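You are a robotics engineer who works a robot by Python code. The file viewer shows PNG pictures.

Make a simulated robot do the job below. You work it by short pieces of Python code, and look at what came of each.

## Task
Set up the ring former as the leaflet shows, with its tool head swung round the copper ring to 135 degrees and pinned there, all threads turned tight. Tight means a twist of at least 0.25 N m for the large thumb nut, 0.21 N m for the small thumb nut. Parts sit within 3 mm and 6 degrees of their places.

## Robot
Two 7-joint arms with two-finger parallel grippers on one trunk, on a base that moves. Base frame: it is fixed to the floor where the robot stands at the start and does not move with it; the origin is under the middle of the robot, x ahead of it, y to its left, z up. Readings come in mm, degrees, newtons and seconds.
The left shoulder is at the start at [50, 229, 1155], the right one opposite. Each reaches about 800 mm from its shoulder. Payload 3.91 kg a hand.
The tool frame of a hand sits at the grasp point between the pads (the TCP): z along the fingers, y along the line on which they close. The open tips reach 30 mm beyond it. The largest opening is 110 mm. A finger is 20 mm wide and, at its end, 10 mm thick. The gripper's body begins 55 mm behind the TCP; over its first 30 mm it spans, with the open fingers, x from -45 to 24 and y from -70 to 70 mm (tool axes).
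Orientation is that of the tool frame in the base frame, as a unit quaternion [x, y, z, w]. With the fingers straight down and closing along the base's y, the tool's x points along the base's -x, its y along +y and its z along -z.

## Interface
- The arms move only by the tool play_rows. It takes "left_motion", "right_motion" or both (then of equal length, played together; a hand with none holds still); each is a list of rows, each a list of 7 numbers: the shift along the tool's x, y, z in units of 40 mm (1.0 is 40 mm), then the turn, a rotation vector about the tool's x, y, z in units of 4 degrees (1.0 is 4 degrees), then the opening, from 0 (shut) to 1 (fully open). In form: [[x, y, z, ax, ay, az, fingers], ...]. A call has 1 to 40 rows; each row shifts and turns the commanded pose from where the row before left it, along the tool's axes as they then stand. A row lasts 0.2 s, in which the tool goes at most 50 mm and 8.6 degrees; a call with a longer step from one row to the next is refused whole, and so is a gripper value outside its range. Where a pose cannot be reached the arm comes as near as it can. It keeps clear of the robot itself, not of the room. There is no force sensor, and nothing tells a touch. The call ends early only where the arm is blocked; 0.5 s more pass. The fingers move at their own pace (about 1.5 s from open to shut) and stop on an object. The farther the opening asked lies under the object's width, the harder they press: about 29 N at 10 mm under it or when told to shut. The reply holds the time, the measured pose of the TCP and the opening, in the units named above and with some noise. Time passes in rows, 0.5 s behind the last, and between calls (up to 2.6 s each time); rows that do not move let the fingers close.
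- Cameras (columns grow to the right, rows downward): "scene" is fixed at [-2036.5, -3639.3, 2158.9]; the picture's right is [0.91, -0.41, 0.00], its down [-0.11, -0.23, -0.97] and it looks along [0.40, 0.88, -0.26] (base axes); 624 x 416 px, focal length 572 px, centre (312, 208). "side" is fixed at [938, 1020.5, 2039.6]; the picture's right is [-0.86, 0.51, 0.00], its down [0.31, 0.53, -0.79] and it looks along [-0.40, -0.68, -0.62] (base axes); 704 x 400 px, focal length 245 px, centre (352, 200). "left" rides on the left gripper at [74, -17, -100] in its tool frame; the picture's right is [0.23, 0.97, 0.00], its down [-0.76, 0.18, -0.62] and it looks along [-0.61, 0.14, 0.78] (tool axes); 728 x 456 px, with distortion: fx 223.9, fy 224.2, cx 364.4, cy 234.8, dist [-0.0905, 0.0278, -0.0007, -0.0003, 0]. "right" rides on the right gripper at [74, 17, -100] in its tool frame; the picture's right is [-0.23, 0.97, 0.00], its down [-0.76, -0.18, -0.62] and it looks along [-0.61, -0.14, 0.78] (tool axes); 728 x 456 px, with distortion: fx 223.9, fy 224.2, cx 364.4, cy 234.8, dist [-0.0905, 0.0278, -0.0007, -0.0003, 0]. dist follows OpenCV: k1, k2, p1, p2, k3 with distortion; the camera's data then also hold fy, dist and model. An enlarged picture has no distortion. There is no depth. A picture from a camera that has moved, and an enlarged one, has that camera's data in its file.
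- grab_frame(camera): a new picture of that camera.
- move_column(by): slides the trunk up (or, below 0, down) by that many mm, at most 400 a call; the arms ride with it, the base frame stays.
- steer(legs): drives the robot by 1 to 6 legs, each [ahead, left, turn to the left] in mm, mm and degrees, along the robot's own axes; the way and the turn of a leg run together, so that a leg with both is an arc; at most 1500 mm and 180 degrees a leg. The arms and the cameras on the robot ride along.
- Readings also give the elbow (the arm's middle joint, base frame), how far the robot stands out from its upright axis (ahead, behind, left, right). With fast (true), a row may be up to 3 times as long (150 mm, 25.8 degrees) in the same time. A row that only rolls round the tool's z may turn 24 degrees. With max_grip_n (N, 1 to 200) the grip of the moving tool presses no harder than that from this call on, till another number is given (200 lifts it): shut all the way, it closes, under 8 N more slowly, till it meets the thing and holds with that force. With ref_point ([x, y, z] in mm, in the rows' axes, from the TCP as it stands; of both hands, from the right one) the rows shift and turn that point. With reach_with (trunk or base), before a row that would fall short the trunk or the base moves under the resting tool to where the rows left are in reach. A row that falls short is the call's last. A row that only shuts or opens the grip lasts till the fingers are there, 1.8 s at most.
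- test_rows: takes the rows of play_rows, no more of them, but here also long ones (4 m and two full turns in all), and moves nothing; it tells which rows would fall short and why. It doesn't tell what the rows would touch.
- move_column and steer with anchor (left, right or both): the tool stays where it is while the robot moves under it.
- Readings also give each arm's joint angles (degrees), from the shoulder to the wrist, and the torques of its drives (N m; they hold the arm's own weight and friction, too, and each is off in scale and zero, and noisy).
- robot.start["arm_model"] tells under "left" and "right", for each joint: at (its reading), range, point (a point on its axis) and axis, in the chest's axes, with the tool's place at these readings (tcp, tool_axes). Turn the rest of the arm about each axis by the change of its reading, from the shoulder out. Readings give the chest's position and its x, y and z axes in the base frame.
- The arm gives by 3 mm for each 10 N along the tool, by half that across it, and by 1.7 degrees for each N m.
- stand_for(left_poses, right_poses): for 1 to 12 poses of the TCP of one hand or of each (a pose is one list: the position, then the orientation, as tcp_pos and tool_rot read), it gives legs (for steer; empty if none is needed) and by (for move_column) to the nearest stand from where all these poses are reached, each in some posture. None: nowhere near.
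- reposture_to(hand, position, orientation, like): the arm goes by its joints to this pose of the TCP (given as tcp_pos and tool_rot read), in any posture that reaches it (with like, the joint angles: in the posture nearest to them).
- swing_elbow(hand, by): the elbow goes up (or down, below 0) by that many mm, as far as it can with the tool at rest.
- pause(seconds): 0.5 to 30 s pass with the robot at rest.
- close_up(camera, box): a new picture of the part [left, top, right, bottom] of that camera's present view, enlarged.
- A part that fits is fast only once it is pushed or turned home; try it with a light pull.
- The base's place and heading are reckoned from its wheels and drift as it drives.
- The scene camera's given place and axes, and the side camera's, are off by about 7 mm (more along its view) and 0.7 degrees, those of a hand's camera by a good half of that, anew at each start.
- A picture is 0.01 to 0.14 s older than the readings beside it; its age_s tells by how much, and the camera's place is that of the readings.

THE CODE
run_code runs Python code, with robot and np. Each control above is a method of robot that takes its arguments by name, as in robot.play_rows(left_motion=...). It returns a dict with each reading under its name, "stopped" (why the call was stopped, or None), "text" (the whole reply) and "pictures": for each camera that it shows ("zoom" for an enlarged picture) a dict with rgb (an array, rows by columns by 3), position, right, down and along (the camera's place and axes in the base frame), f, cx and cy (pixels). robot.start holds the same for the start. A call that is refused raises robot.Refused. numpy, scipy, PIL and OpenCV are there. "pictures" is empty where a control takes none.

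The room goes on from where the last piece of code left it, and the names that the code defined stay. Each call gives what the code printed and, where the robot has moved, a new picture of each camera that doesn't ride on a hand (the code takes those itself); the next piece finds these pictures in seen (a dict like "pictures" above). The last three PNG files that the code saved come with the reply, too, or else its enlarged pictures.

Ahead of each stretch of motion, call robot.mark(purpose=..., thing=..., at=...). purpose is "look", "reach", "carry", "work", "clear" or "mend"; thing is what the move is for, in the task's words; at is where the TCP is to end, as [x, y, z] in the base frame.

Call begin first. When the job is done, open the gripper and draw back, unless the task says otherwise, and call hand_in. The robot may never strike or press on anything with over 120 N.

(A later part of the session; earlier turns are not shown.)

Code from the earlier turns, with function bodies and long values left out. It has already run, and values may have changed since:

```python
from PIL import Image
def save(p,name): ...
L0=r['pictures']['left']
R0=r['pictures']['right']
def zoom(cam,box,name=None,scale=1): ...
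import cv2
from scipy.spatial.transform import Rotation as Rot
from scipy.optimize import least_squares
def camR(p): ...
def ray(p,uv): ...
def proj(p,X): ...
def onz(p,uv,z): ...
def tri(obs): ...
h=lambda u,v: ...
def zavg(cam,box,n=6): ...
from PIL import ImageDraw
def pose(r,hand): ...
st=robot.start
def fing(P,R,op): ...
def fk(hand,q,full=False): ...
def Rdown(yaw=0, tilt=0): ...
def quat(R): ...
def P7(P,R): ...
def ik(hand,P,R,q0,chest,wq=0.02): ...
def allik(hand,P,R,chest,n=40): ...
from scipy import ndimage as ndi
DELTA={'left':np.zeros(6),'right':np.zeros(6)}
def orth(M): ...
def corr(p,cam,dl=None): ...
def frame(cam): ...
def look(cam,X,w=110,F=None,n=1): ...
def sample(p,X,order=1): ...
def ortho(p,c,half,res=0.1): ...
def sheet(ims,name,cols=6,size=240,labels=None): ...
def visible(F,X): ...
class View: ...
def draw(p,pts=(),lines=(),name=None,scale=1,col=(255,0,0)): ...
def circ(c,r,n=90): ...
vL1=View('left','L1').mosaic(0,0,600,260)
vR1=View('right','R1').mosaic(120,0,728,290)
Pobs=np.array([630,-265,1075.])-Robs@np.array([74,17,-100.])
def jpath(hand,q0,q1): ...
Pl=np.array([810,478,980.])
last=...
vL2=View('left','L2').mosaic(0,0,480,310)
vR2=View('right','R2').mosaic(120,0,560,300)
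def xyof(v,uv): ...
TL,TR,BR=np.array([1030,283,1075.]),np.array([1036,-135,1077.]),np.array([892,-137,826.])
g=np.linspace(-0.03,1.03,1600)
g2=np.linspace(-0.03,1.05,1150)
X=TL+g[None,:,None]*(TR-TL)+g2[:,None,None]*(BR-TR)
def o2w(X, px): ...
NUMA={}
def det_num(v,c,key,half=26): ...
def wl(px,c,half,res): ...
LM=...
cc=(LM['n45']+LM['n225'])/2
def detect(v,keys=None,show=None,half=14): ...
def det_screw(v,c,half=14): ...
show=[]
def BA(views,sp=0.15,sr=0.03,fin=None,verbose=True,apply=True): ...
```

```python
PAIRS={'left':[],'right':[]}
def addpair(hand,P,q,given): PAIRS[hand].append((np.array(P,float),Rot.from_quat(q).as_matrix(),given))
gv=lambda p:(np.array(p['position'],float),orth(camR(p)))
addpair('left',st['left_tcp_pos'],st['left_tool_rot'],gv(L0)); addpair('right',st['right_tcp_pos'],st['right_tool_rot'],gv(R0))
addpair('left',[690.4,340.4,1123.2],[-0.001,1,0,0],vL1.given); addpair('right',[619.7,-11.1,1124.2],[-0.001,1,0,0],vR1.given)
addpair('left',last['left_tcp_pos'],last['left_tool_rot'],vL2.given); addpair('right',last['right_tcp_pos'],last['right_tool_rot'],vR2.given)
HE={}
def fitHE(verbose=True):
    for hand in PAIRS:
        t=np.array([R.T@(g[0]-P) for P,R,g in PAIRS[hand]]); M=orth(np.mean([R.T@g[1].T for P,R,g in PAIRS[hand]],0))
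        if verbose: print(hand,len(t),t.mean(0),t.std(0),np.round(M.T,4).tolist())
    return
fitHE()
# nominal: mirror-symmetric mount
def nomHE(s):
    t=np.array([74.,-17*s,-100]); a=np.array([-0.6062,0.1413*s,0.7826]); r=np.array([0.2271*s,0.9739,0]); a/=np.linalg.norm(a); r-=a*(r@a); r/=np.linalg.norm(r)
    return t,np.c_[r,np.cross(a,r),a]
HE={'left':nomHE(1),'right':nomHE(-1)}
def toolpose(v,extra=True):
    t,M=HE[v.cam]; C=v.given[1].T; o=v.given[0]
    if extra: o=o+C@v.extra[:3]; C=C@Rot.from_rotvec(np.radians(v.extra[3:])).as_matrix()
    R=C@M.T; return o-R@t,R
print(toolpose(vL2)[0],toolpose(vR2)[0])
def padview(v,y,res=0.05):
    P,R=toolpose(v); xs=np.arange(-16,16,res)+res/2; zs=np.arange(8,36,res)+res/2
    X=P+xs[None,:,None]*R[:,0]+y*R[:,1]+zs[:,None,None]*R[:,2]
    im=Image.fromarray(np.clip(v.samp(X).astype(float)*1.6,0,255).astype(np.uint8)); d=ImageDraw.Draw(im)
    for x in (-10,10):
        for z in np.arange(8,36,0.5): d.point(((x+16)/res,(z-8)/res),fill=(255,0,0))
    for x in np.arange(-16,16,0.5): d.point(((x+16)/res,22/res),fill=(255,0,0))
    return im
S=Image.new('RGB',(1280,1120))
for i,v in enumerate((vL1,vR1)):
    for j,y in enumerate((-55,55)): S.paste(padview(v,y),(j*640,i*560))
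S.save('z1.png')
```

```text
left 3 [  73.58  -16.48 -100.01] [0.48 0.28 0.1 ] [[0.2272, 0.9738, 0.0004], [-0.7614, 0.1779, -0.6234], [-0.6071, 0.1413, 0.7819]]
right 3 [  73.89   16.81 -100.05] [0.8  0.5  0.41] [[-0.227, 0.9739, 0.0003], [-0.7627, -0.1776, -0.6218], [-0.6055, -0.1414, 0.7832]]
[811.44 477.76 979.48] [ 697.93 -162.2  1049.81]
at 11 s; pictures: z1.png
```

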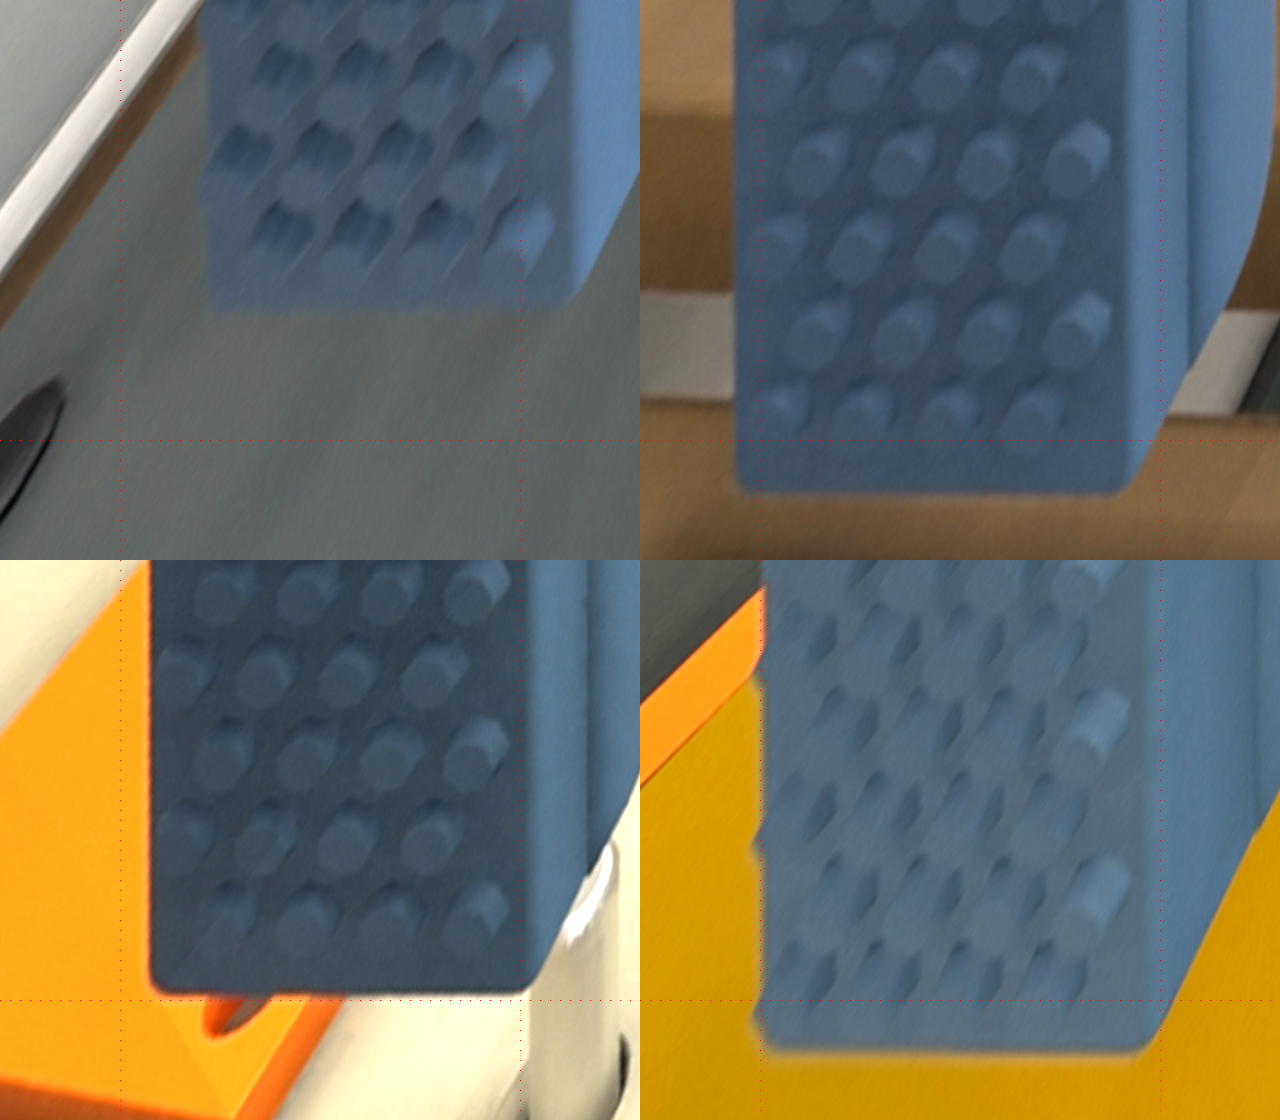

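```python
FIN=[]
for v,y,zt,xf,xn in [(vL1,-55,23.25,-5.6,12.6),(vL1,55,32.65,-11.25,8.4),(vR1,-55,29.7,-8.45,10.35),(vR1,55,32.6,-9.85,9.25)]:
    P,R=toolpose(v)
    for x,sx in ((xf,-1),(xn,1)): FIN.append((v.cam,sx,np.sign(y),55.,v.xy(P+R@np.array([x,y,zt]))))
def nomHE(s):
    t=np.array([73.7,-16.7*s,-100]); a=np.array([-0.6062,0.1413*s,0.7826]); r=np.array([0.2271*s,0.9739,0]); a/=np.linalg.norm(a); r-=a*(r@a); r/=np.linalg.norm(r)
    return t,np.c_[r,np.cross(a,r),a]
HE={'left':nomHE(1),'right':nomHE(-1)}
def camtool(cam,d=None):
    d=DELTA[cam] if d is None else d; t,M=HE[cam]; return t+M@d[:3],M@Rot.from_rotvec(np.radians(d[3:])).as_matrix()
PADG=[9.55,0.5,30.0]
def fin(D,g=None,sg=0.25):
    g=PADG if g is None else g; r=[]
    for cam,sx,sy,hw,xy in FIN:
        o,C=camtool(cam,D[cam]); c=(np.array([sx*g[0],sy*(hw+g[1]),g[2]])-o)@C; d=np.r_[xy,1]; r+=list(np.cross(c,d/np.linalg.norm(d))/sg)
    return np.array(r)
def f(x): 
    D={'left':np.r_[x[:3],DELTA['left'][3:]],'right':np.r_[x[3:6],DELTA['right'][3:]]}
    return np.r_[fin(D,[x[6],x[7],30],1),(x[7]-0.5)*0.3]
s=least_squares(f,np.r_[DELTA['left'][:3],DELTA['right'][:3],9.6,0.5]); print(s.x,np.abs(s.fun).max())
PADG=[s.x[6],0.5,30]
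BA([vL1,vR1,vL2,vR2],fin=fin); print(fin(DELTA,sg=1)); print(camtool('left')[0],camtool('right')[0])
```

```text
[ 1.01  0.38  3.96  1.55  0.91 -0.07  9.58  0.46] 0.21548097361431573
cost 13.660535544158645 D {'left': array([ 1.24,  0.24,  3.73, -0.31, -0.01,  0.18]), 'right': array([ 1.8 ,  0.88,  0.18,  0.27, -0.03, -0.1 ])} z [828.25 839.56]
sd [0.2  0.22 0.3  0.07 0.05 0.05 0.24 0.18 0.34 0.04 0.05 0.04 0.3  0.28]
rms 0.07706746355884524 [('R1', 's3', 0.23), ('R2', 's2', 0.18), ('L2', 't1', 0.16), ('R2', 'n180', 0.12), ('R2', 'n0', 0.09), ('L1', 'n0', 0.08), ('R1', 'n180', 0.08), ('R2', 's1', 0.08)]
L1 [-0.08  0.11 -0.   -0.05 -0.03 -0.04]
R1 [-0.19 -0.03 -0.17  0.01 -0.02  0.02]
L2 [-0.   -0.08 -0.    0.03  0.02  0.03]
R2 [-0.01 -0.07  0.4   0.    0.   -0.03]
[-0.09 -0.1  -0.06  0.01 -0.05 -0.01 -0.04 -0.08  0.01  0.08  0.02 -0.03  0.05 -0.05  0.01 -0.01  0.02 -0.    0.2  -0.26 -0.12  0.02 -0.21 -0.07]
[ 71.54 -14.92 -97.23] [  72.51   18.27 -100.41]
at 11 s; pictures: none, as the robot has not moved
```

```python
def edges(v,c,r,tol=1.5,arc=None,n=72,sm=0.08,minstr=0):
    o,_=v.pose(); a0=np.arctan2(c[1]-o[1],c[0]-o[0])   # 0 = far side
    t=a0+(np.radians(np.linspace(arc[0],arc[1],n)) if arc else np.linspace(0,2*np.pi,n,endpoint=False))
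    rr=r+np.arange(-tol-0.3,tol+0.3,0.025); acc=0; bad=np.zeros(n,bool)
    for dt in (-0.2,0,0.2):
        tt=t+dt/max(r,2); X=np.zeros((n,len(rr),3)); X[...,0]=c[0]+np.cos(tt)[:,None]*rr; X[...,1]=c[1]+np.sin(tt)[:,None]*rr; X[...,2]=c[2]
        im=v.samp(X); bad|=((im[...,0]==255)&(im[...,1]==0)).any(1); acc=acc+im.astype(float)/3
    g=np.linalg.norm(ndi.gaussian_filter1d(acc,sm/0.025,axis=1,order=1),axis=2)[:,12:-12]; rr=rr[12:-12]
    i=g.argmax(1); st=g.max(1); ok=(~bad)&(i>0)&(i<len(rr)-1)&(st>max(minstr,0.25*np.median(st)))
    Pw=np.c_[c[0]+np.cos(t)*rr[i],c[1]+np.sin(t)*rr[i],np.full(n,c[2])][ok]
    return Pw
def fitcirc(views,c,r,tol=1.5,arc=None,fixz=False,fixr=False,iters=3,show=None,label='',minstr=0):
    c=np.array(c,float); 
    if not isinstance(arc,list): arc=[arc]*len(views)
    for it in range(iters):
        tl=tol if it==0 else max(0.4,tol/(2*it)); E=[(v.pose()[0],edges(v,c,r,tl,a,minstr=minstr)) for v,a in zip(views,arc)]
        def res(x):
            z=c[2] if fixz else x[2]; rad=r if fixr else x[3]; out=[]
            for o,Pw in E:
                d=Pw-o; Q=o+d*((z-o[2])/d[:,2])[:,None]; out.append(np.hypot(Q[:,0]-x[0],Q[:,1]-x[1])-rad)
            return np.r_[np.concatenate(out),1e-3*(x[2]-c[2]),1e-3*(x[3]-r)]
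        s=least_squares(res,np.r_[c,r],loss='cauchy' if it else 'soft_l1',f_scale=0.1); c=s.x[:3].copy(); r=s.x[3]
    e=np.abs(s.fun[:-2]); 
    if label: print(label,c,'r %.2f'%r,'med %.2f'%np.median(e),'in %d/%d'%((e<0.15).sum(),len(e)))
    if show is not None:
        for v in views: show.append((draw(v.aim(c,r*1.35+2,360),lines=[circ(c,r,60)],pts=[c]),(v.name or '')+' '+label))
    return c,r
def showall(show,name='z1.png',cols=4,size=360): sheet([s[0] for s in show],name,cols,size,[s[1] for s in show])
def fromL1(px,z):
    # pixel of the first L1 plan (uncalibrated) -> world at height z
    X=wl(px,[715,390,830],170,.28); o,C=vL1.given[0],vL1.given[1].T; c=(X-o)@C; return vL1.onz(c[:2]/c[2],z)
def fromR1(px,z,c0=[720,50,841],half=190,res=.3):
    X=wl(px,c0,half,res); o,C=vR1.given[0],vR1.given[1].T; c=(X-o)@C; return vR1.onz(c[:2]/c[2],z)
show=[]; G={}
for n,px,z,r,arc in [('brass',(269,233),840,28,(-80,80)),('black',(270,596),846,26.5,(-80,80)),('mand',(585,605),851,5.5,None),('green',(628,329),841,5.3,None),('nutB',(459,285),839,4.2,None),('nutA',(897,339),839,4.2,None),('wA',(470,964),838,11,(-80,80))]:
    G[n]=fitcirc([vL1,vL2],fromL1(px,z),r,2.0,arc,show=show,label=n)
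showall(show)
```

```text
brass [818.15 482.11 840.87] r 27.66 med 0.07 in 109/144
black [718.5  480.06 844.29] r 26.85 med 0.03 in 138/144
mand [714.21 394.19 850.41] r 5.48 med 0.09 in 89/136
green [790.93 384.02 842.96] r 5.31 med 0.05 in 137/144
nutB [805.29 431.07 837.99] r 4.39 med 0.06 in 98/128
nutA [789.46 311.32 839.5 ] r 4.35 med 0.05 in 93/121
wA [619.5  428.06 839.17] r 10.81 med 0.06 in 120/144
at 11 s; pictures: z1.png
```

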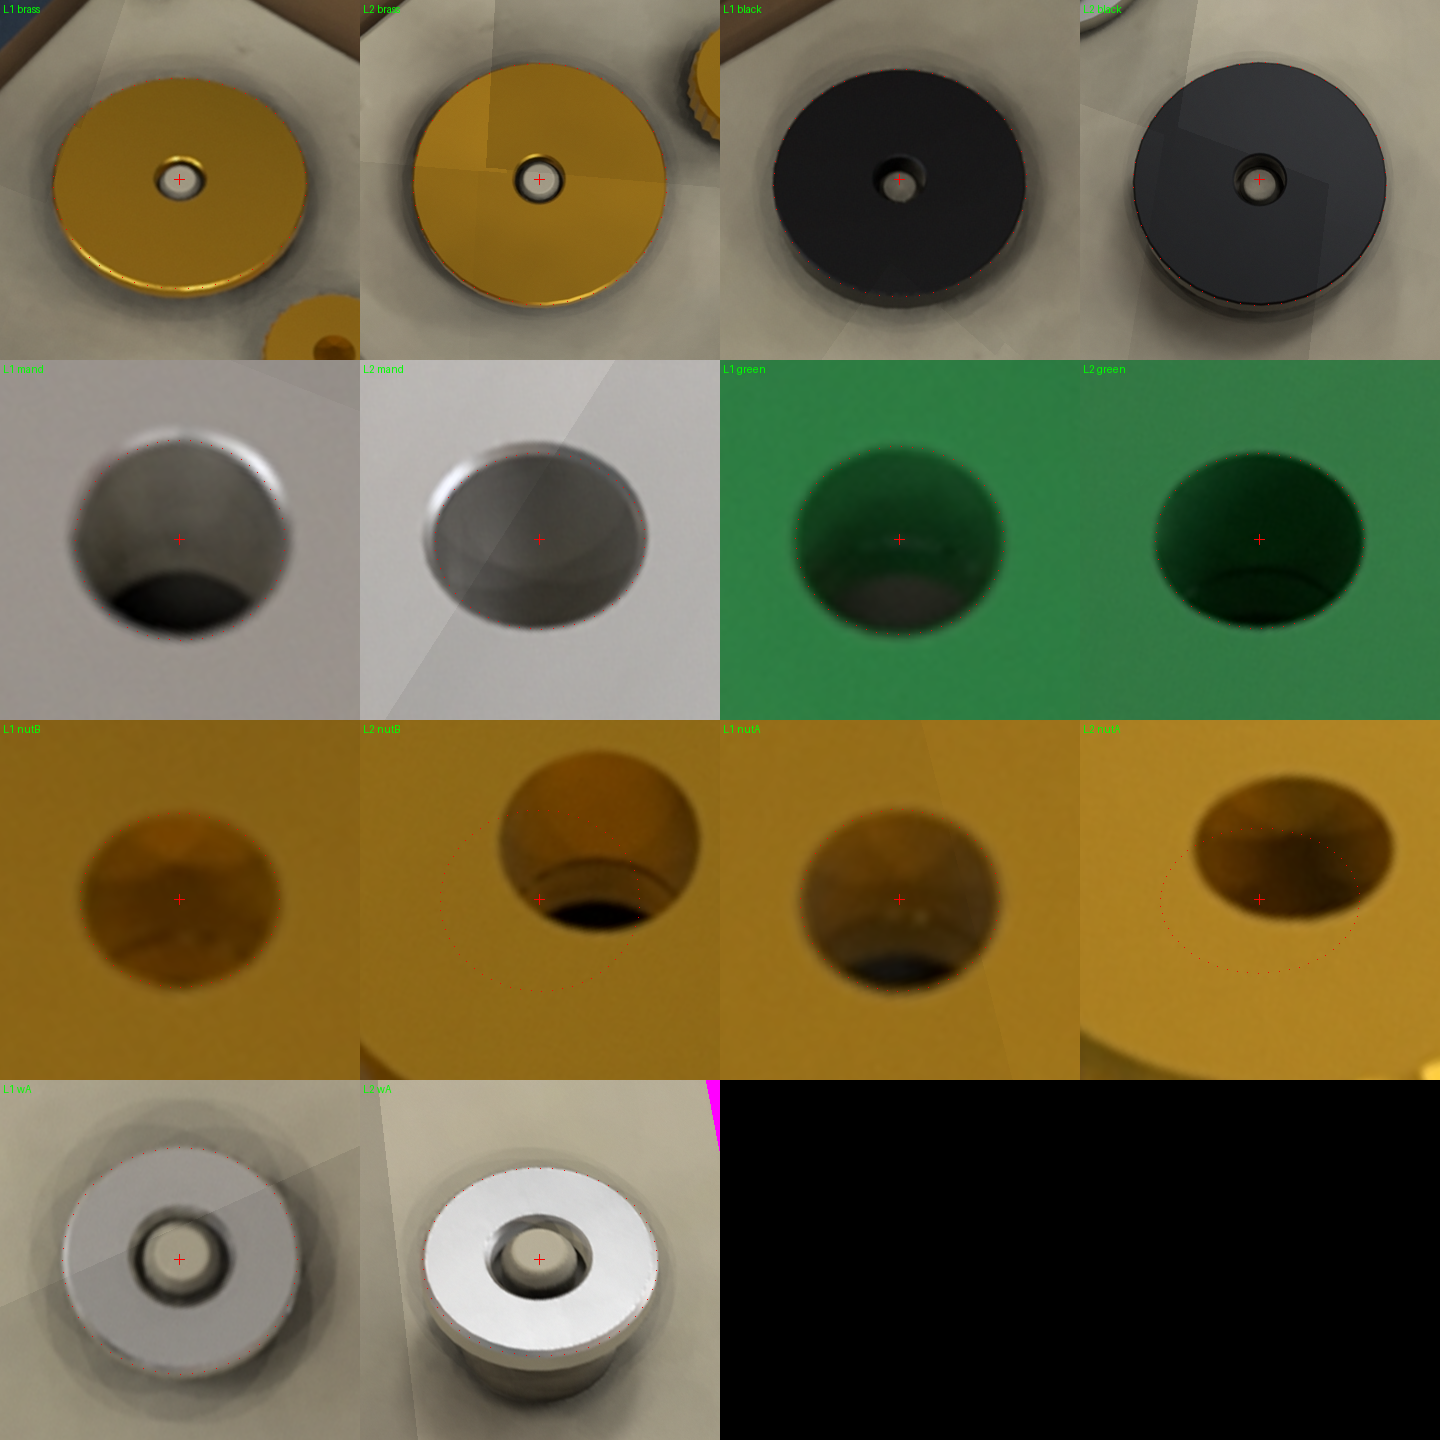

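```python
def draw(p,pts=(),lines=(),name=None,scale=1,col=(255,0,0),col2=None):
    im=Image.fromarray(p['rgb']); im=im.resize((int(im.width*scale),int(im.height*scale)),Image.BICUBIC); d=ImageDraw.Draw(im)
    for X in pts:
        u,v=(proj(p,X)[0])*scale-0.5; d.line([u-5,v,u+5,v],fill=col); d.line([u,v-5,u,v+5],fill=col)
    for Ls in lines:
        uv=(proj(p,Ls))*scale
        for a in uv: d.rectangle([a[0]-1,a[1]-1,a[0],a[1]],fill=col2 or (255,0,255))
    if name: im.save(name)
    return im
def elev(v,c,hw,z0,z1,res=0.1,gain=1.0,step=5):
    o,_=v.pose(); a=np.r_[np.array(c[:2])-o[:2],0]; a/=np.linalg.norm(a); r=np.cross(a,[0,0,1.])
    s=np.arange(-hw,hw,res)+res/2; zs=z1-np.arange(0,z1-z0,res)-res/2
    X=np.r_[c[:2],0]+s[None,:,None]*r+zs[:,None,None]*np.array([0,0,1.])
    im=Image.fromarray(np.clip(v.samp(X)*float(gain),0,255).astype(np.uint8)); d=ImageDraw.Draw(im)
    for z in np.arange(np.ceil(z0/step)*step,z1,step):
        y=(z1-z)/res; d.text((2,y-11),'%d'%z,fill=(0,255,255))
        for x in np.arange(-np.floor(hw),hw,1): 
            k=2 if x%5==0 else 0; d.line([(x+hw)/res,y-k,(x+hw)/res,y+k],fill=(0,255,255))
    return im
def hcat(ims,name):
    S=Image.new('RGB',(sum(i.width for i in ims),max(i.height for i in ims))); x=0
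    for i in ims: S.paste(i,(x,0)); x+=i.width
    if name: S.save(name)
    return S
def vcat(ims,name):
    S=Image.new('RGB',(max(i.width for i in ims),sum(i.height for i in ims))); x=0
    for i in ims: S.paste(i,(0,x)); x+=i.height
    if name: S.save(name)
    return S
show=[]
for n,px in [('nutB',(459,285)),('nutA',(897,339))]:
    G[n]=fitcirc([vL1,vL2],fromL1(px,843),4.3,1.5,None,label=n)
G['hub']=fitcirc([vL1,vR1,vR2],fromR1((617,552),882),30,3,(-100,100),show=show,label='hub')
G['hole']=fitcirc([vR1,vR2],fromR1((636,985),857),5.2,3,None,show=show,label='hole')
G['table']=fitcirc([vL1,vR1,vR2],fromR1((628,597),857),125,3,None,show=show,label='table')
showall(show)
c=G['hub'][0]
hcat([elev(vR2,c,36,845,940),elev(vL1,c,36,845,940)],'z2.png')
vcat([hcat([elev(vR2,G['brass'][0],35,820,855),elev(vR2,G['nutA'][0],35,820,855)],None),hcat([elev(vR1,G['brass'][0],35,815,860),elev(vR1,G['black'][0],35,815,860)],None),hcat([elev(vR1,G['mand'][0],35,805,870),elev(vR1,G['green'][0],35,805,870)],None)],'z3.png')
```

```text
nutB [803.03 429.64 842.98] r 4.33 med 0.08 in 123/144
nutA [787.93 311.44 843.09] r 4.31 med 0.05 in 139/144
hub [722.21  51.03 881.94] r 29.34 med 0.12 in 107/197
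hole [610.57  48.8  856.87] r 5.37 med 0.07 in 112/142
table [722.34  50.92 857.23] r 124.74 med 0.06 in 123/161
at 11 s; pictures: z1.png, z2.png, z3.png
```

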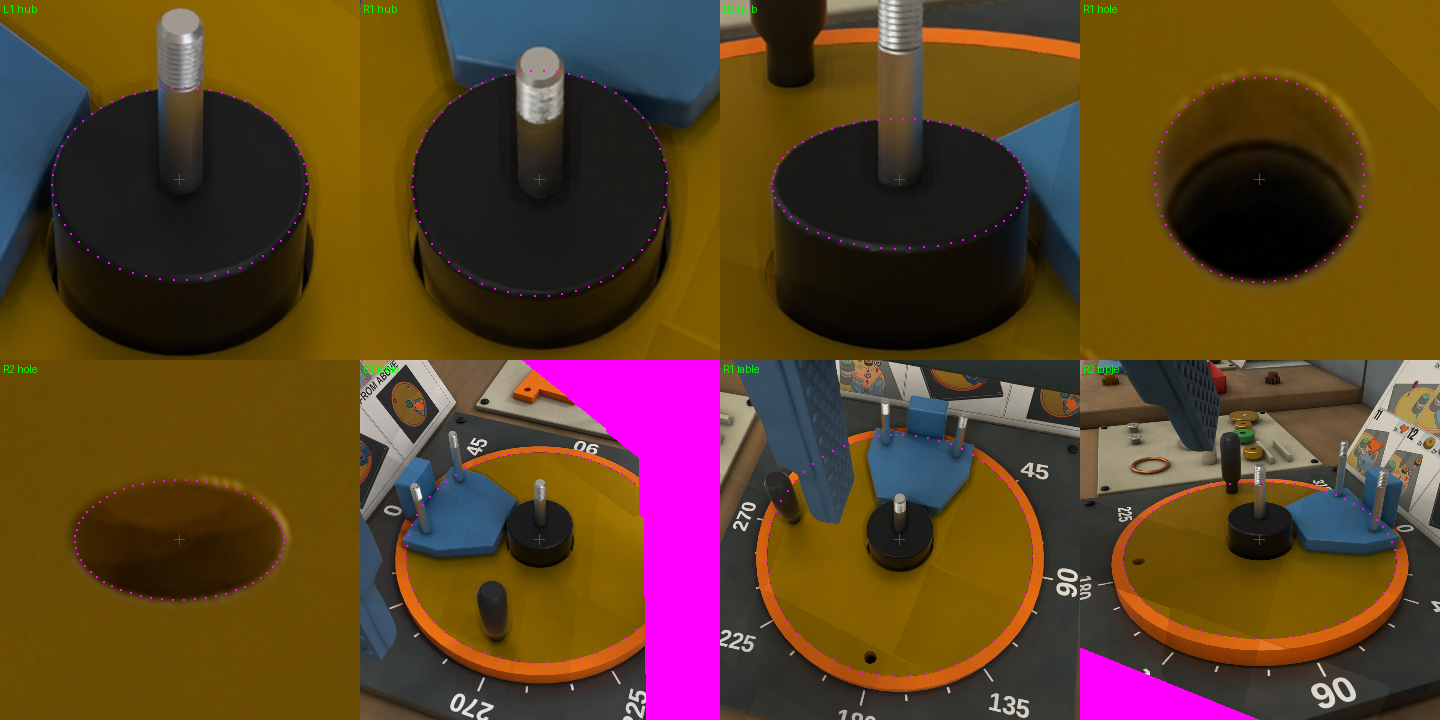

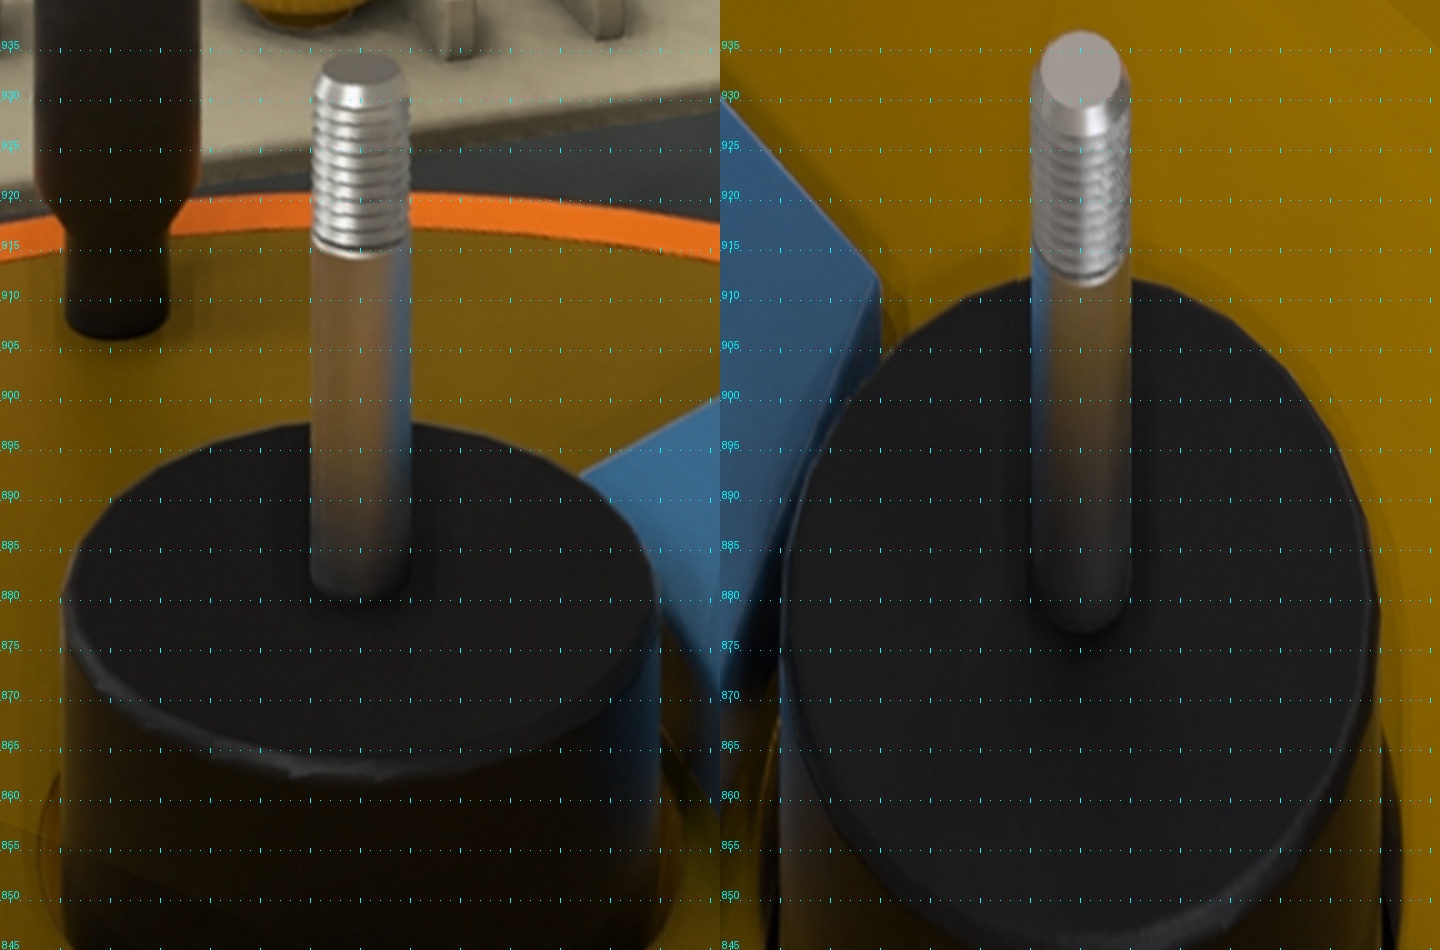

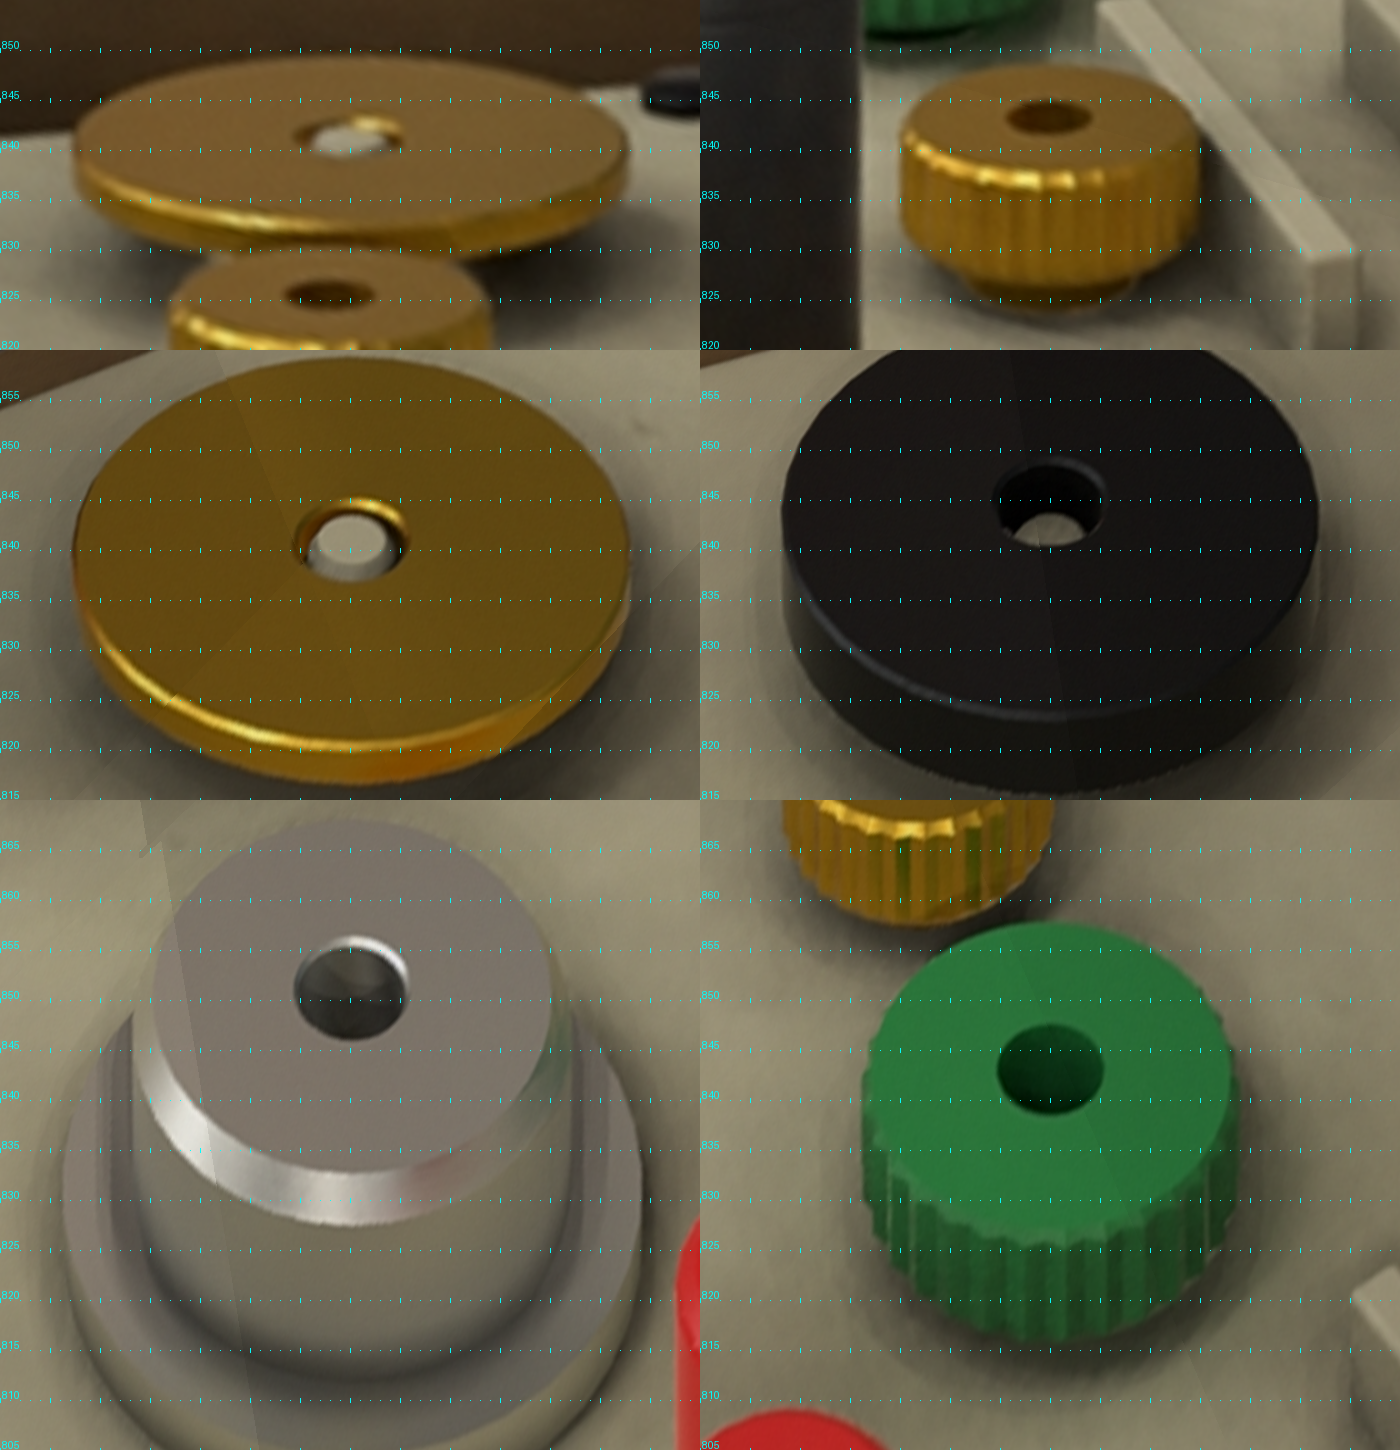

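```python
def Rof(w):
    return Rot.from_euler('z',w[3],degrees=True).as_matrix()@Rot.from_rotvec(np.radians([w[5],-w[4],0])).as_matrix()@np.diag([-1.,1,-1])
def wof(P,R,yaw0=0):
    s=least_squares(lambda a:Rot.from_matrix(Rof(np.r_[0,0,0,a])@R.T).as_rotvec(),[yaw0,0,0]); return np.r_[P,s.x]
CMD={'left':np.r_[Pl,-60,0,0],'right':np.r_[Pobs,65,42,0]}; OPEN={'left':110.,'right':110.}
def W(P,yaw,t=0,s=0): return np.r_[np.array(P,float),yaw,t,s]
def plan(w0,op0,wps,acc=0.34):
    # wps: (pose6, opening or None, speed mm/row, blend mm); returns poses and openings, one per row
    pts=[np.array(w0,float)]+[np.array(w[0],float) for w in wps]; n=len(wps)
    ln=lambda d:max(np.linalg.norm(d[:3]),np.linalg.norm(d[3:])*45/8.0,1e-6)
    Ls=[ln(pts[i+1]-pts[i]) for i in range(n)]
    bl=[0]+[min(wps[i][3] if len(wps[i])>3 else 20,Ls[i]*0.5 if i>0 else Ls[i]*0.9,Ls[i+1]*0.5 if i+1<n-1 else Ls[i+1]*0.9) for i in range(n-1)]+[0]
    S=[pts[0]];seg=[0]
    for i in range(n):
        d=(pts[i+1]-pts[i])/Ls[i]; a=pts[i]+d*bl[i]; b=pts[i+1]-d*bl[i+1]
        m=max(2,int(ln(b-a)/0.25))
        for t in np.linspace(0,1,m+1)[1:]: S.append(a+(b-a)*t); seg.append(i)
        if i<n-1 and bl[i+1]>0:
            c=pts[i+1]+(pts[i+2]-pts[i+1])/Ls[i+1]*bl[i+1]; m=max(4,int(bl[i+1]*8))
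            for t in np.linspace(0,1,m+1)[1:]: S.append((1-t)**2*b+2*t*(1-t)*pts[i+1]+t*t*c); seg.append(i if t<.5 else i+1)
    S=np.array(S); seg=np.array(seg); ds=np.array([ln(d) for d in np.diff(S,axis=0)]); A=45*acc
    v=np.array([wps[i][2] for i in seg],float); v[0]=min(v[0],3); v[-1]=min(v[-1],1.5)
    for i in range(1,len(v)): v[i]=min(v[i],np.sqrt(v[i-1]**2+2*A*ds[i-1]))
    for i in range(len(v)-2,-1,-1): v[i]=min(v[i],np.sqrt(v[i+1]**2+2*A*0.7*ds[i]))
    T=np.r_[0,np.cumsum(ds*2/(v[1:]+v[:-1]))]; N=max(1,int(np.ceil(T[-1]-0.15))); ts=np.arange(1,N+1)*T[-1]/N
    ws=np.c_[[np.interp(ts,T,S[:,k]) for k in range(6)]].T; sg=seg[np.clip(np.searchsorted(T,ts-1e-9),0,len(seg)-1)]
    ops=[];o=op0;lst=[]
    for w in wps: o=o if w[1] is None else w[1]; lst.append(o)
    return ws,[lst[i] for i in sg]
def rows_of(w0,ws,ops):
    out=[];P=w0[:3];R=Rof(w0)
    for w,o in zip(ws,ops):
        R2=Rof(w); out.append([float(x) for x in np.r_[R.T@(w[:3]-P)/40,np.degrees(Rot.from_matrix(R.T@R2).as_rotvec())/4,np.clip(o/110,0,1)]]); P=w[:3];R=R2
    return out
LOG=[]
def report(r,hands):
    for hand in hands:
        P,R=pose(r,hand); w=wof(P,R,CMD[hand][3])
        print(hand,'t%.1f'%r['clock'],'cmd',CMD[hand],'err',w-CMD[hand],'op',r[hand+'_opening'],'\n   q',r[hand+'_joint angles'],'tq',r[hand+'_joint torques'])
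    if r['stopped']: print('STOPPED',r['stopped'])
def play(seqs,quiet=False,**kw):
    global last
    n=max(len(s[0]) for s in seqs.values())
    for hand,(ws,ops) in list(seqs.items()):
        ws=list(ws);ops=list(ops); seqs[hand]=(ws+[ws[-1]]*(n-len(ws)),ops+[ops[-1]]*(n-len(ops)))
    for i in range(0,n,40):
        a={hand+'_motion':rows_of(CMD[hand],ws[i:i+40],ops[i:i+40]) for hand,(ws,ops) in seqs.items()}
        r=robot.play_rows(**a,**kw); last=r
        for hand,(ws,ops) in seqs.items(): CMD[hand]=np.array(ws[i:i+40][-1]); OPEN[hand]=ops[i:i+40][-1]
        LOG.append(({k:v.copy() for k,v in CMD.items()},{k:v for k,v in r.items() if k!='pictures'}))
        if r['stopped']: print(r['text']); raise RuntimeError('stopped: %s'%r['stopped'])
    if not quiet: report(r,seqs.keys())
    return r
def go(hand,wps,quiet=False,**kw): return play({hand:plan(CMD[hand],OPEN[hand],wps)},quiet,**kw)
def test(hand,wps):
    ws,ops=plan(CMD[hand],OPEN[hand],wps); r=robot.test_rows(**{hand+'_motion':rows_of(CMD[hand],ws,ops)[:40]}); print(len(ws),r['text'])
def grip(hand,op,**kw): return play({hand:([CMD[hand].copy()],[op])},**kw)
def mark(purpose,thing,P): robot.mark(purpose=purpose,thing=thing,at=[round(float(x),1) for x in P[:3]])
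def loc(v,maxn=6,quiet=False):
    F=v.full(); cand=[]
    for k,X in LM.items():
        c=camR(F)@(X-F['position'])
        if c[2]<20 or np.hypot(c[0],c[1])/c[2]>2.2: continue
        u,w=proj(F,X)[0]
        if 10<u<718 and 10<w<(262+(u-364)*(0.14 if v.cam=='left' else -0.14))+12 and (F['position'][2]-X[2])/np.linalg.norm(c)>0.3: cand.append((np.linalg.norm(c),k))
    for _,k in sorted(cand):
        if len(v.obs)>=maxn: break
        v.add(LM[k],108); detect(v,[k],half=10)
    def res(e):
        o,C=v.pose(None,e); r=[]
        for k,xy in v.obs.items():
            c=(LM[k]-o)@C; d=np.r_[xy,1]; r+=list(np.cross(c,d/np.linalg.norm(d))/(0.08+0.0002*np.linalg.norm(c)))
        return np.r_[r,e[:3]/0.4,e[3:]/0.06]
    s=least_squares(res,np.zeros(6),loss='soft_l1'); v.extra=s.x
    P,R=toolpose(v); v.w=wof(P,R,CMD[v.cam][3]); v.cmd=CMD[v.cam].copy()
    if not quiet: print('loc',v.name,list(v.obs),'extra',s.x,'maxres %.1f'%np.abs(s.fun).max(),'\n   tool',v.w,'err',v.w-v.cmd)
    return v
def newview(cam,name,pts=(),maxn=6,quiet=False):
    v=View(cam,name); addpair(cam,last[cam+'_tcp_pos'],last[cam+'_tool_rot'],v.given); loc(v,maxn,quiet)
    for X in pts: v.add(X)
    return v
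def cover(v,c,r,zs=(0,)):
    uv=np.vstack([proj(v.full(),circ(np.array(c)+[0,0,z],r,16)) for z in zs]); (u0,v0),(u1,v1)=uv.min(0)-3,uv.max(0)+3
    if u1-u0<108: m=(u0+u1)/2; u0,u1=m-54,m+54
    if v1-v0<68: m=(v0+v1)/2; v0,v1=m-34,m+34
    v.mosaic(max(u0,0),max(v0,0),min(u1,728),min(v1,456))
STUD=np.array([722.3,51.0,933.0])
tgt=W([817.4,481.8,866.5],-60)
wps=[(W([817.4,481.8,905],-60),68,40,20),(tgt,68,14)]
ws,ops=plan(CMD['left'],110,wps); print(ws[:,:3].T)
mark('reach','brass disc',tgt); go('left',wps)
v=newview('left','L3'); cover(v,G['brass'][0],45)
show=[]; fitcirc([vL1,vL2,v],G['brass'][0],27.7,1.0,(-70,70),label='brass')
draw(v.aim(G['brass'][0],50,900),lines=[circ(G['brass'][0],27.7)],pts=[v.w[:3]-[0,0,v.w[2]-841]],name='z1.png')
```

```text
[[811.03 813.55 816.1  817.09 817.39 817.4  817.4 ]
 [478.53 479.82 481.13 481.64 481.8  481.8  481.8 ]
 [969.53 944.06 917.49 900.94 887.03 873.28 866.5 ]]
left t12.9 cmd [817.4 481.8 866.5 -60.    0.    0. ] err [ 0.9  -0.5   0.8  -0.    0.1   0.06] op 67.8 
   q [77.8, 51.9, -88.1, 61.6, 87.1, -79.5, -50.5] tq [11.75, 1.8, 4.61, 0.62, 0.04, 0.1, -0.01]
loc L3 ['s3'] extra [-0.56 -0.29  0.1   0.01 -0.02 -0.01] maxres 1.4 
   tool [818.93 481.19 866.22 -60.13   0.18   0.14] err [ 1.53 -0.61 -0.28 -0.13  0.18  0.14]
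brass [818.45 482.29 840.41] r 27.62 med 0.07 in 156/211
at 13 s; pictures: scene, side, z1.png
```

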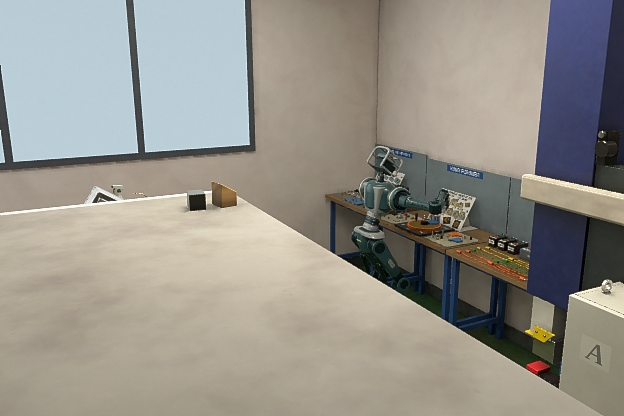

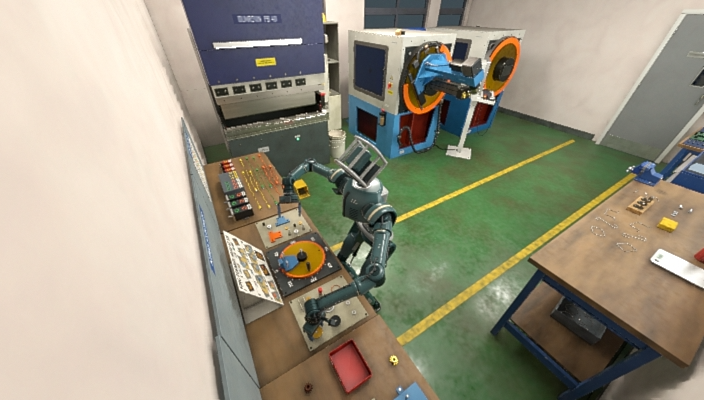

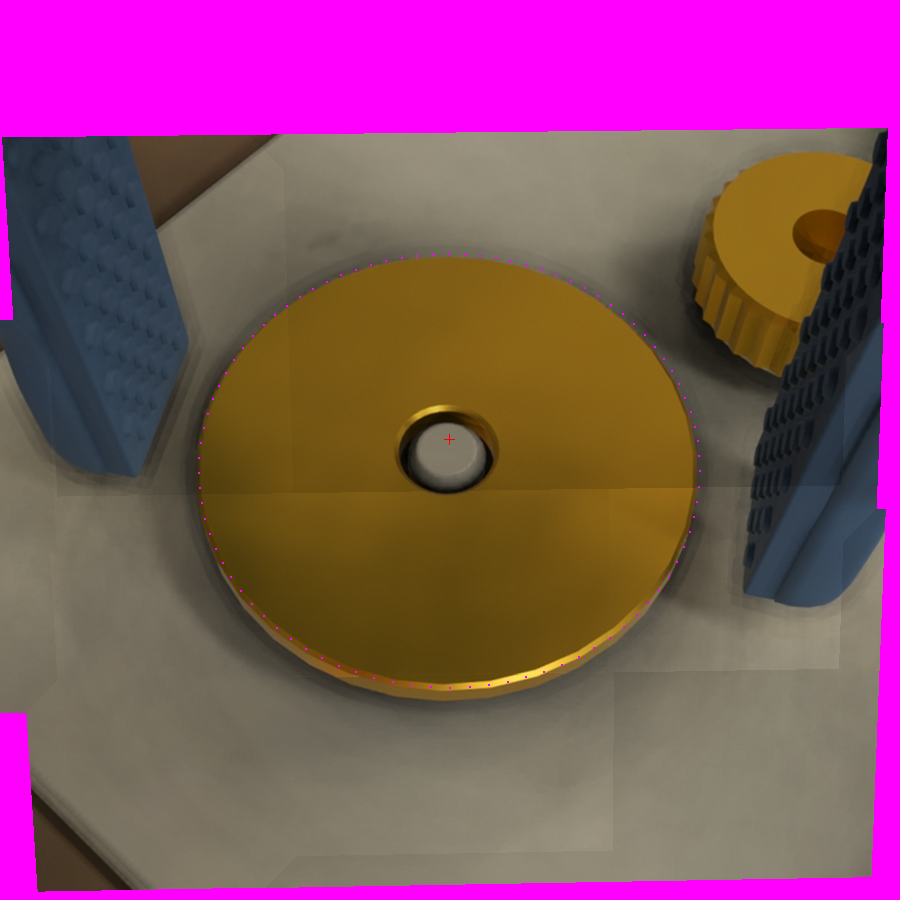

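```python
r=grip('left',0,max_grip_n=16)
v=newview('left','L4'); cover(v,G['brass'][0],40)
show=[]; c,rr=fitcirc([v],G['brass'][0],5.7,1.0,None,fixz=True,label='brass hole',show=show)
c,rr=fitcirc([v],G['brass'][0],27.7,1.0,(-60,60),fixz=True,fixr=True,label='brass',show=show)
draw(v.aim(G['brass'][0],45,900),lines=[circ(c,27.7)],pts=[c],name='z1.png')
```

```text
left t13.8 cmd [817.4 481.8 866.5 -60.    0.    0. ] err [ 1.   -0.6   0.7  -0.    0.1   0.06] op 54.5 
   q [77.8, 51.9, -88.1, 61.6, 87.1, -79.5, -50.5] tq [11.95, 2.14, 4.73, 1.14, 0.04, 0.06, 0.0]
loc L4 ['s3'] extra [-0.59 -0.25  0.11  0.01 -0.02 -0.01] maxres 1.5 
   tool [818.94 481.15 866.13 -60.14   0.18   0.15] err [ 1.54 -0.65 -0.37 -0.14  0.18  0.15]
brass hole [818.12 482.47 840.87] r 5.30 med 0.01 in 60/65
brass [818.   482.6  840.87] r 27.70 med 0.03 in 70/72
at 14 s; pictures: scene, side, z1.png
```

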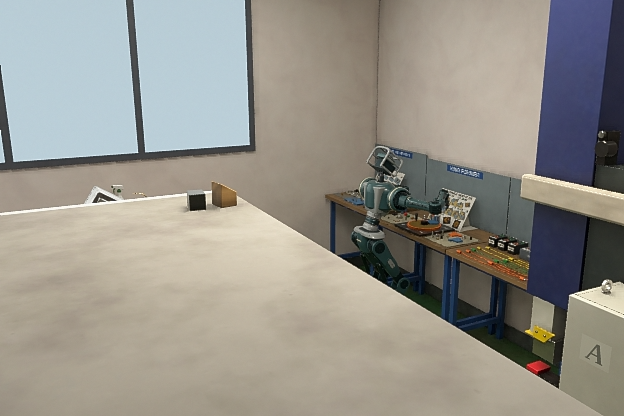

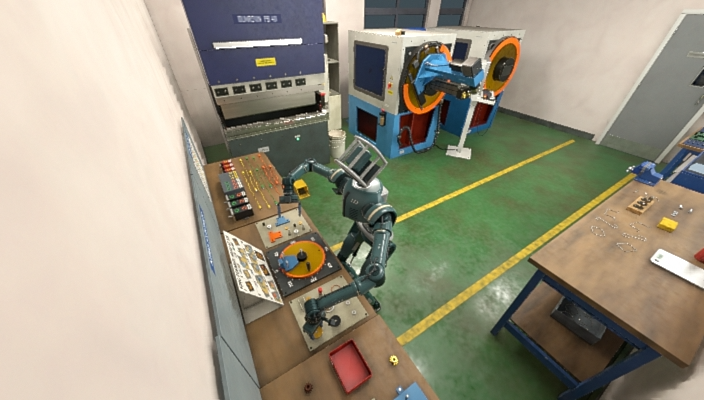

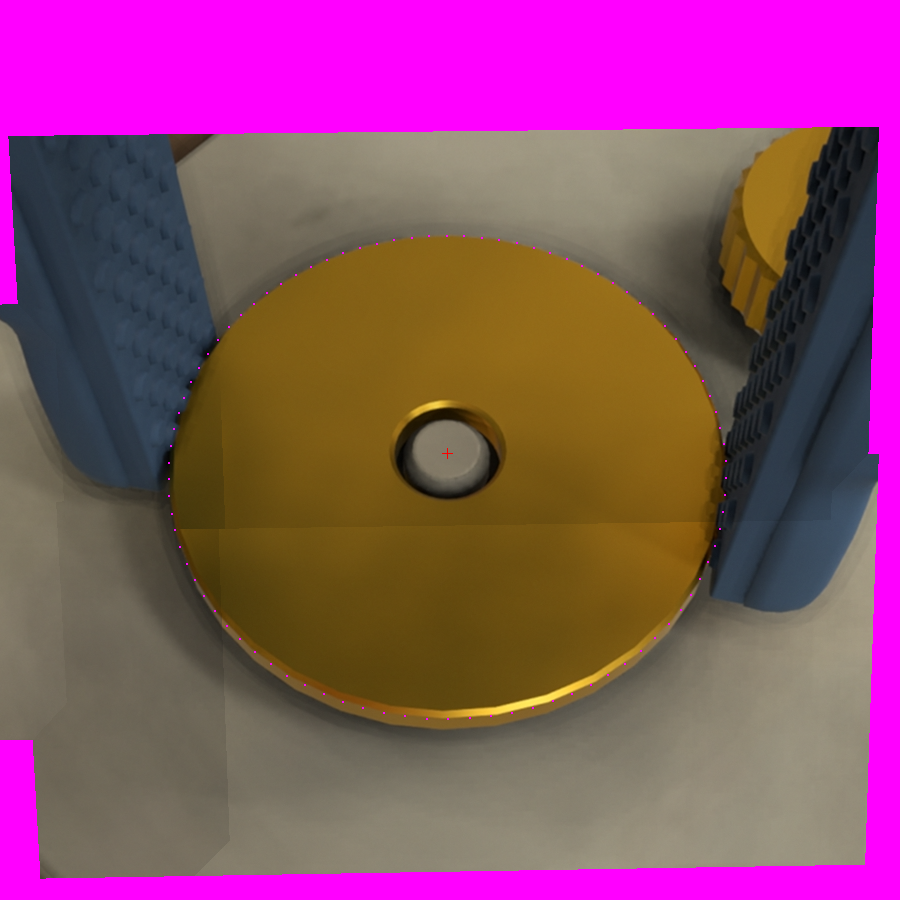

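```python
def intool(v,X): P,R=toolpose(v); return R.T@(np.array(X)-P)
def fromtool(v,x): P,R=toolpose(v); return P+R@np.array(x)
held=intool(v,[818.1,482.5,840.9]); print(held)
def tcp_for(X,held,yaw): return np.array(X,float)-Rdown(yaw)@held
T=tcp_for([722.3,51,933+4+5],held,-60); print(T)
w=CMD['left']
wps=[(W([w[0],w[1],960],-60),None,30,45),(W([790,360,992],-60),None,45,60),(W([T[0],T[1],992],-60),None,45,22),(W(T,-60),None,15)]
mark('carry','brass disc',T); go('left',wps)
def hover(name,c,r,hand='left',zs=(0,-20)):
    v=newview(hand,name); cover(v,c,r,zs)
    o=newview('right' if hand=='left' else 'left',name+'o'); cover(o,c,r,zs); return v,o
v,o=hover('L5',[722.3,51,942],34)
hc=fromtool(v,held); print('pred',hc)
show=[]; c,rr=fitcirc([v],hc,5.3,0.8,None,fixz=True,label='hole',show=show)
c2,rr=fitcirc([v,o],hc,27.7,1.0,(-50,50),fixr=True,label='rim',show=show); showall(show,'z2.png',3,460)
hcat([draw(x.aim([722.3,51,935],36,700),lines=[circ(c,27.7),circ(STUD,4,30)],pts=[c]) for x in (v,o)],'z1.png')
```

```text
[ 1.67 -0.13 25.23]
[723.24  49.62 967.23]
left t17.6 cmd [723.24  49.62 967.23 -60.     0.     0.  ] err [ 1.76  0.18  0.77 -0.    0.1   0.06] op 54.5 
   q [89.4, 13.8, -88.6, 89.2, 89.3, -91.2, 15.1] tq [12.69, 0.86, 5.67, 0.77, -0.01, 0.07, -0.03]
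loc L5 ['n135', 'n45', 's2', 't1'] extra [ 0.23  0.52 -2.15 -0.04  0.03 -0.02] maxres 5.4 
   tool [724.49  49.84 967.31 -60.05   0.22   0.07] err [ 1.25  0.22  0.08 -0.05  0.22  0.07]
loc L5o ['n90', 't4', 'n45', 'n180', 'n0', 'n225'] extra [-0.54  0.65 -0.89  0.01  0.02  0.02] maxres 2.2 
   tool [ 697.36 -162.26 1049.97   64.83   42.1     0.13] err [ 0.43 -0.56 -0.23 -0.17  0.1   0.13]
pred [723.63  51.15 942.08]
hole [723.65  51.08 942.08] r 5.34 med 0.02 in 55/67
rim [723.73  51.03 941.85] r 27.70 med 0.05 in 90/102
at 18 s; pictures: scene, side, z2.png, z1.png
```

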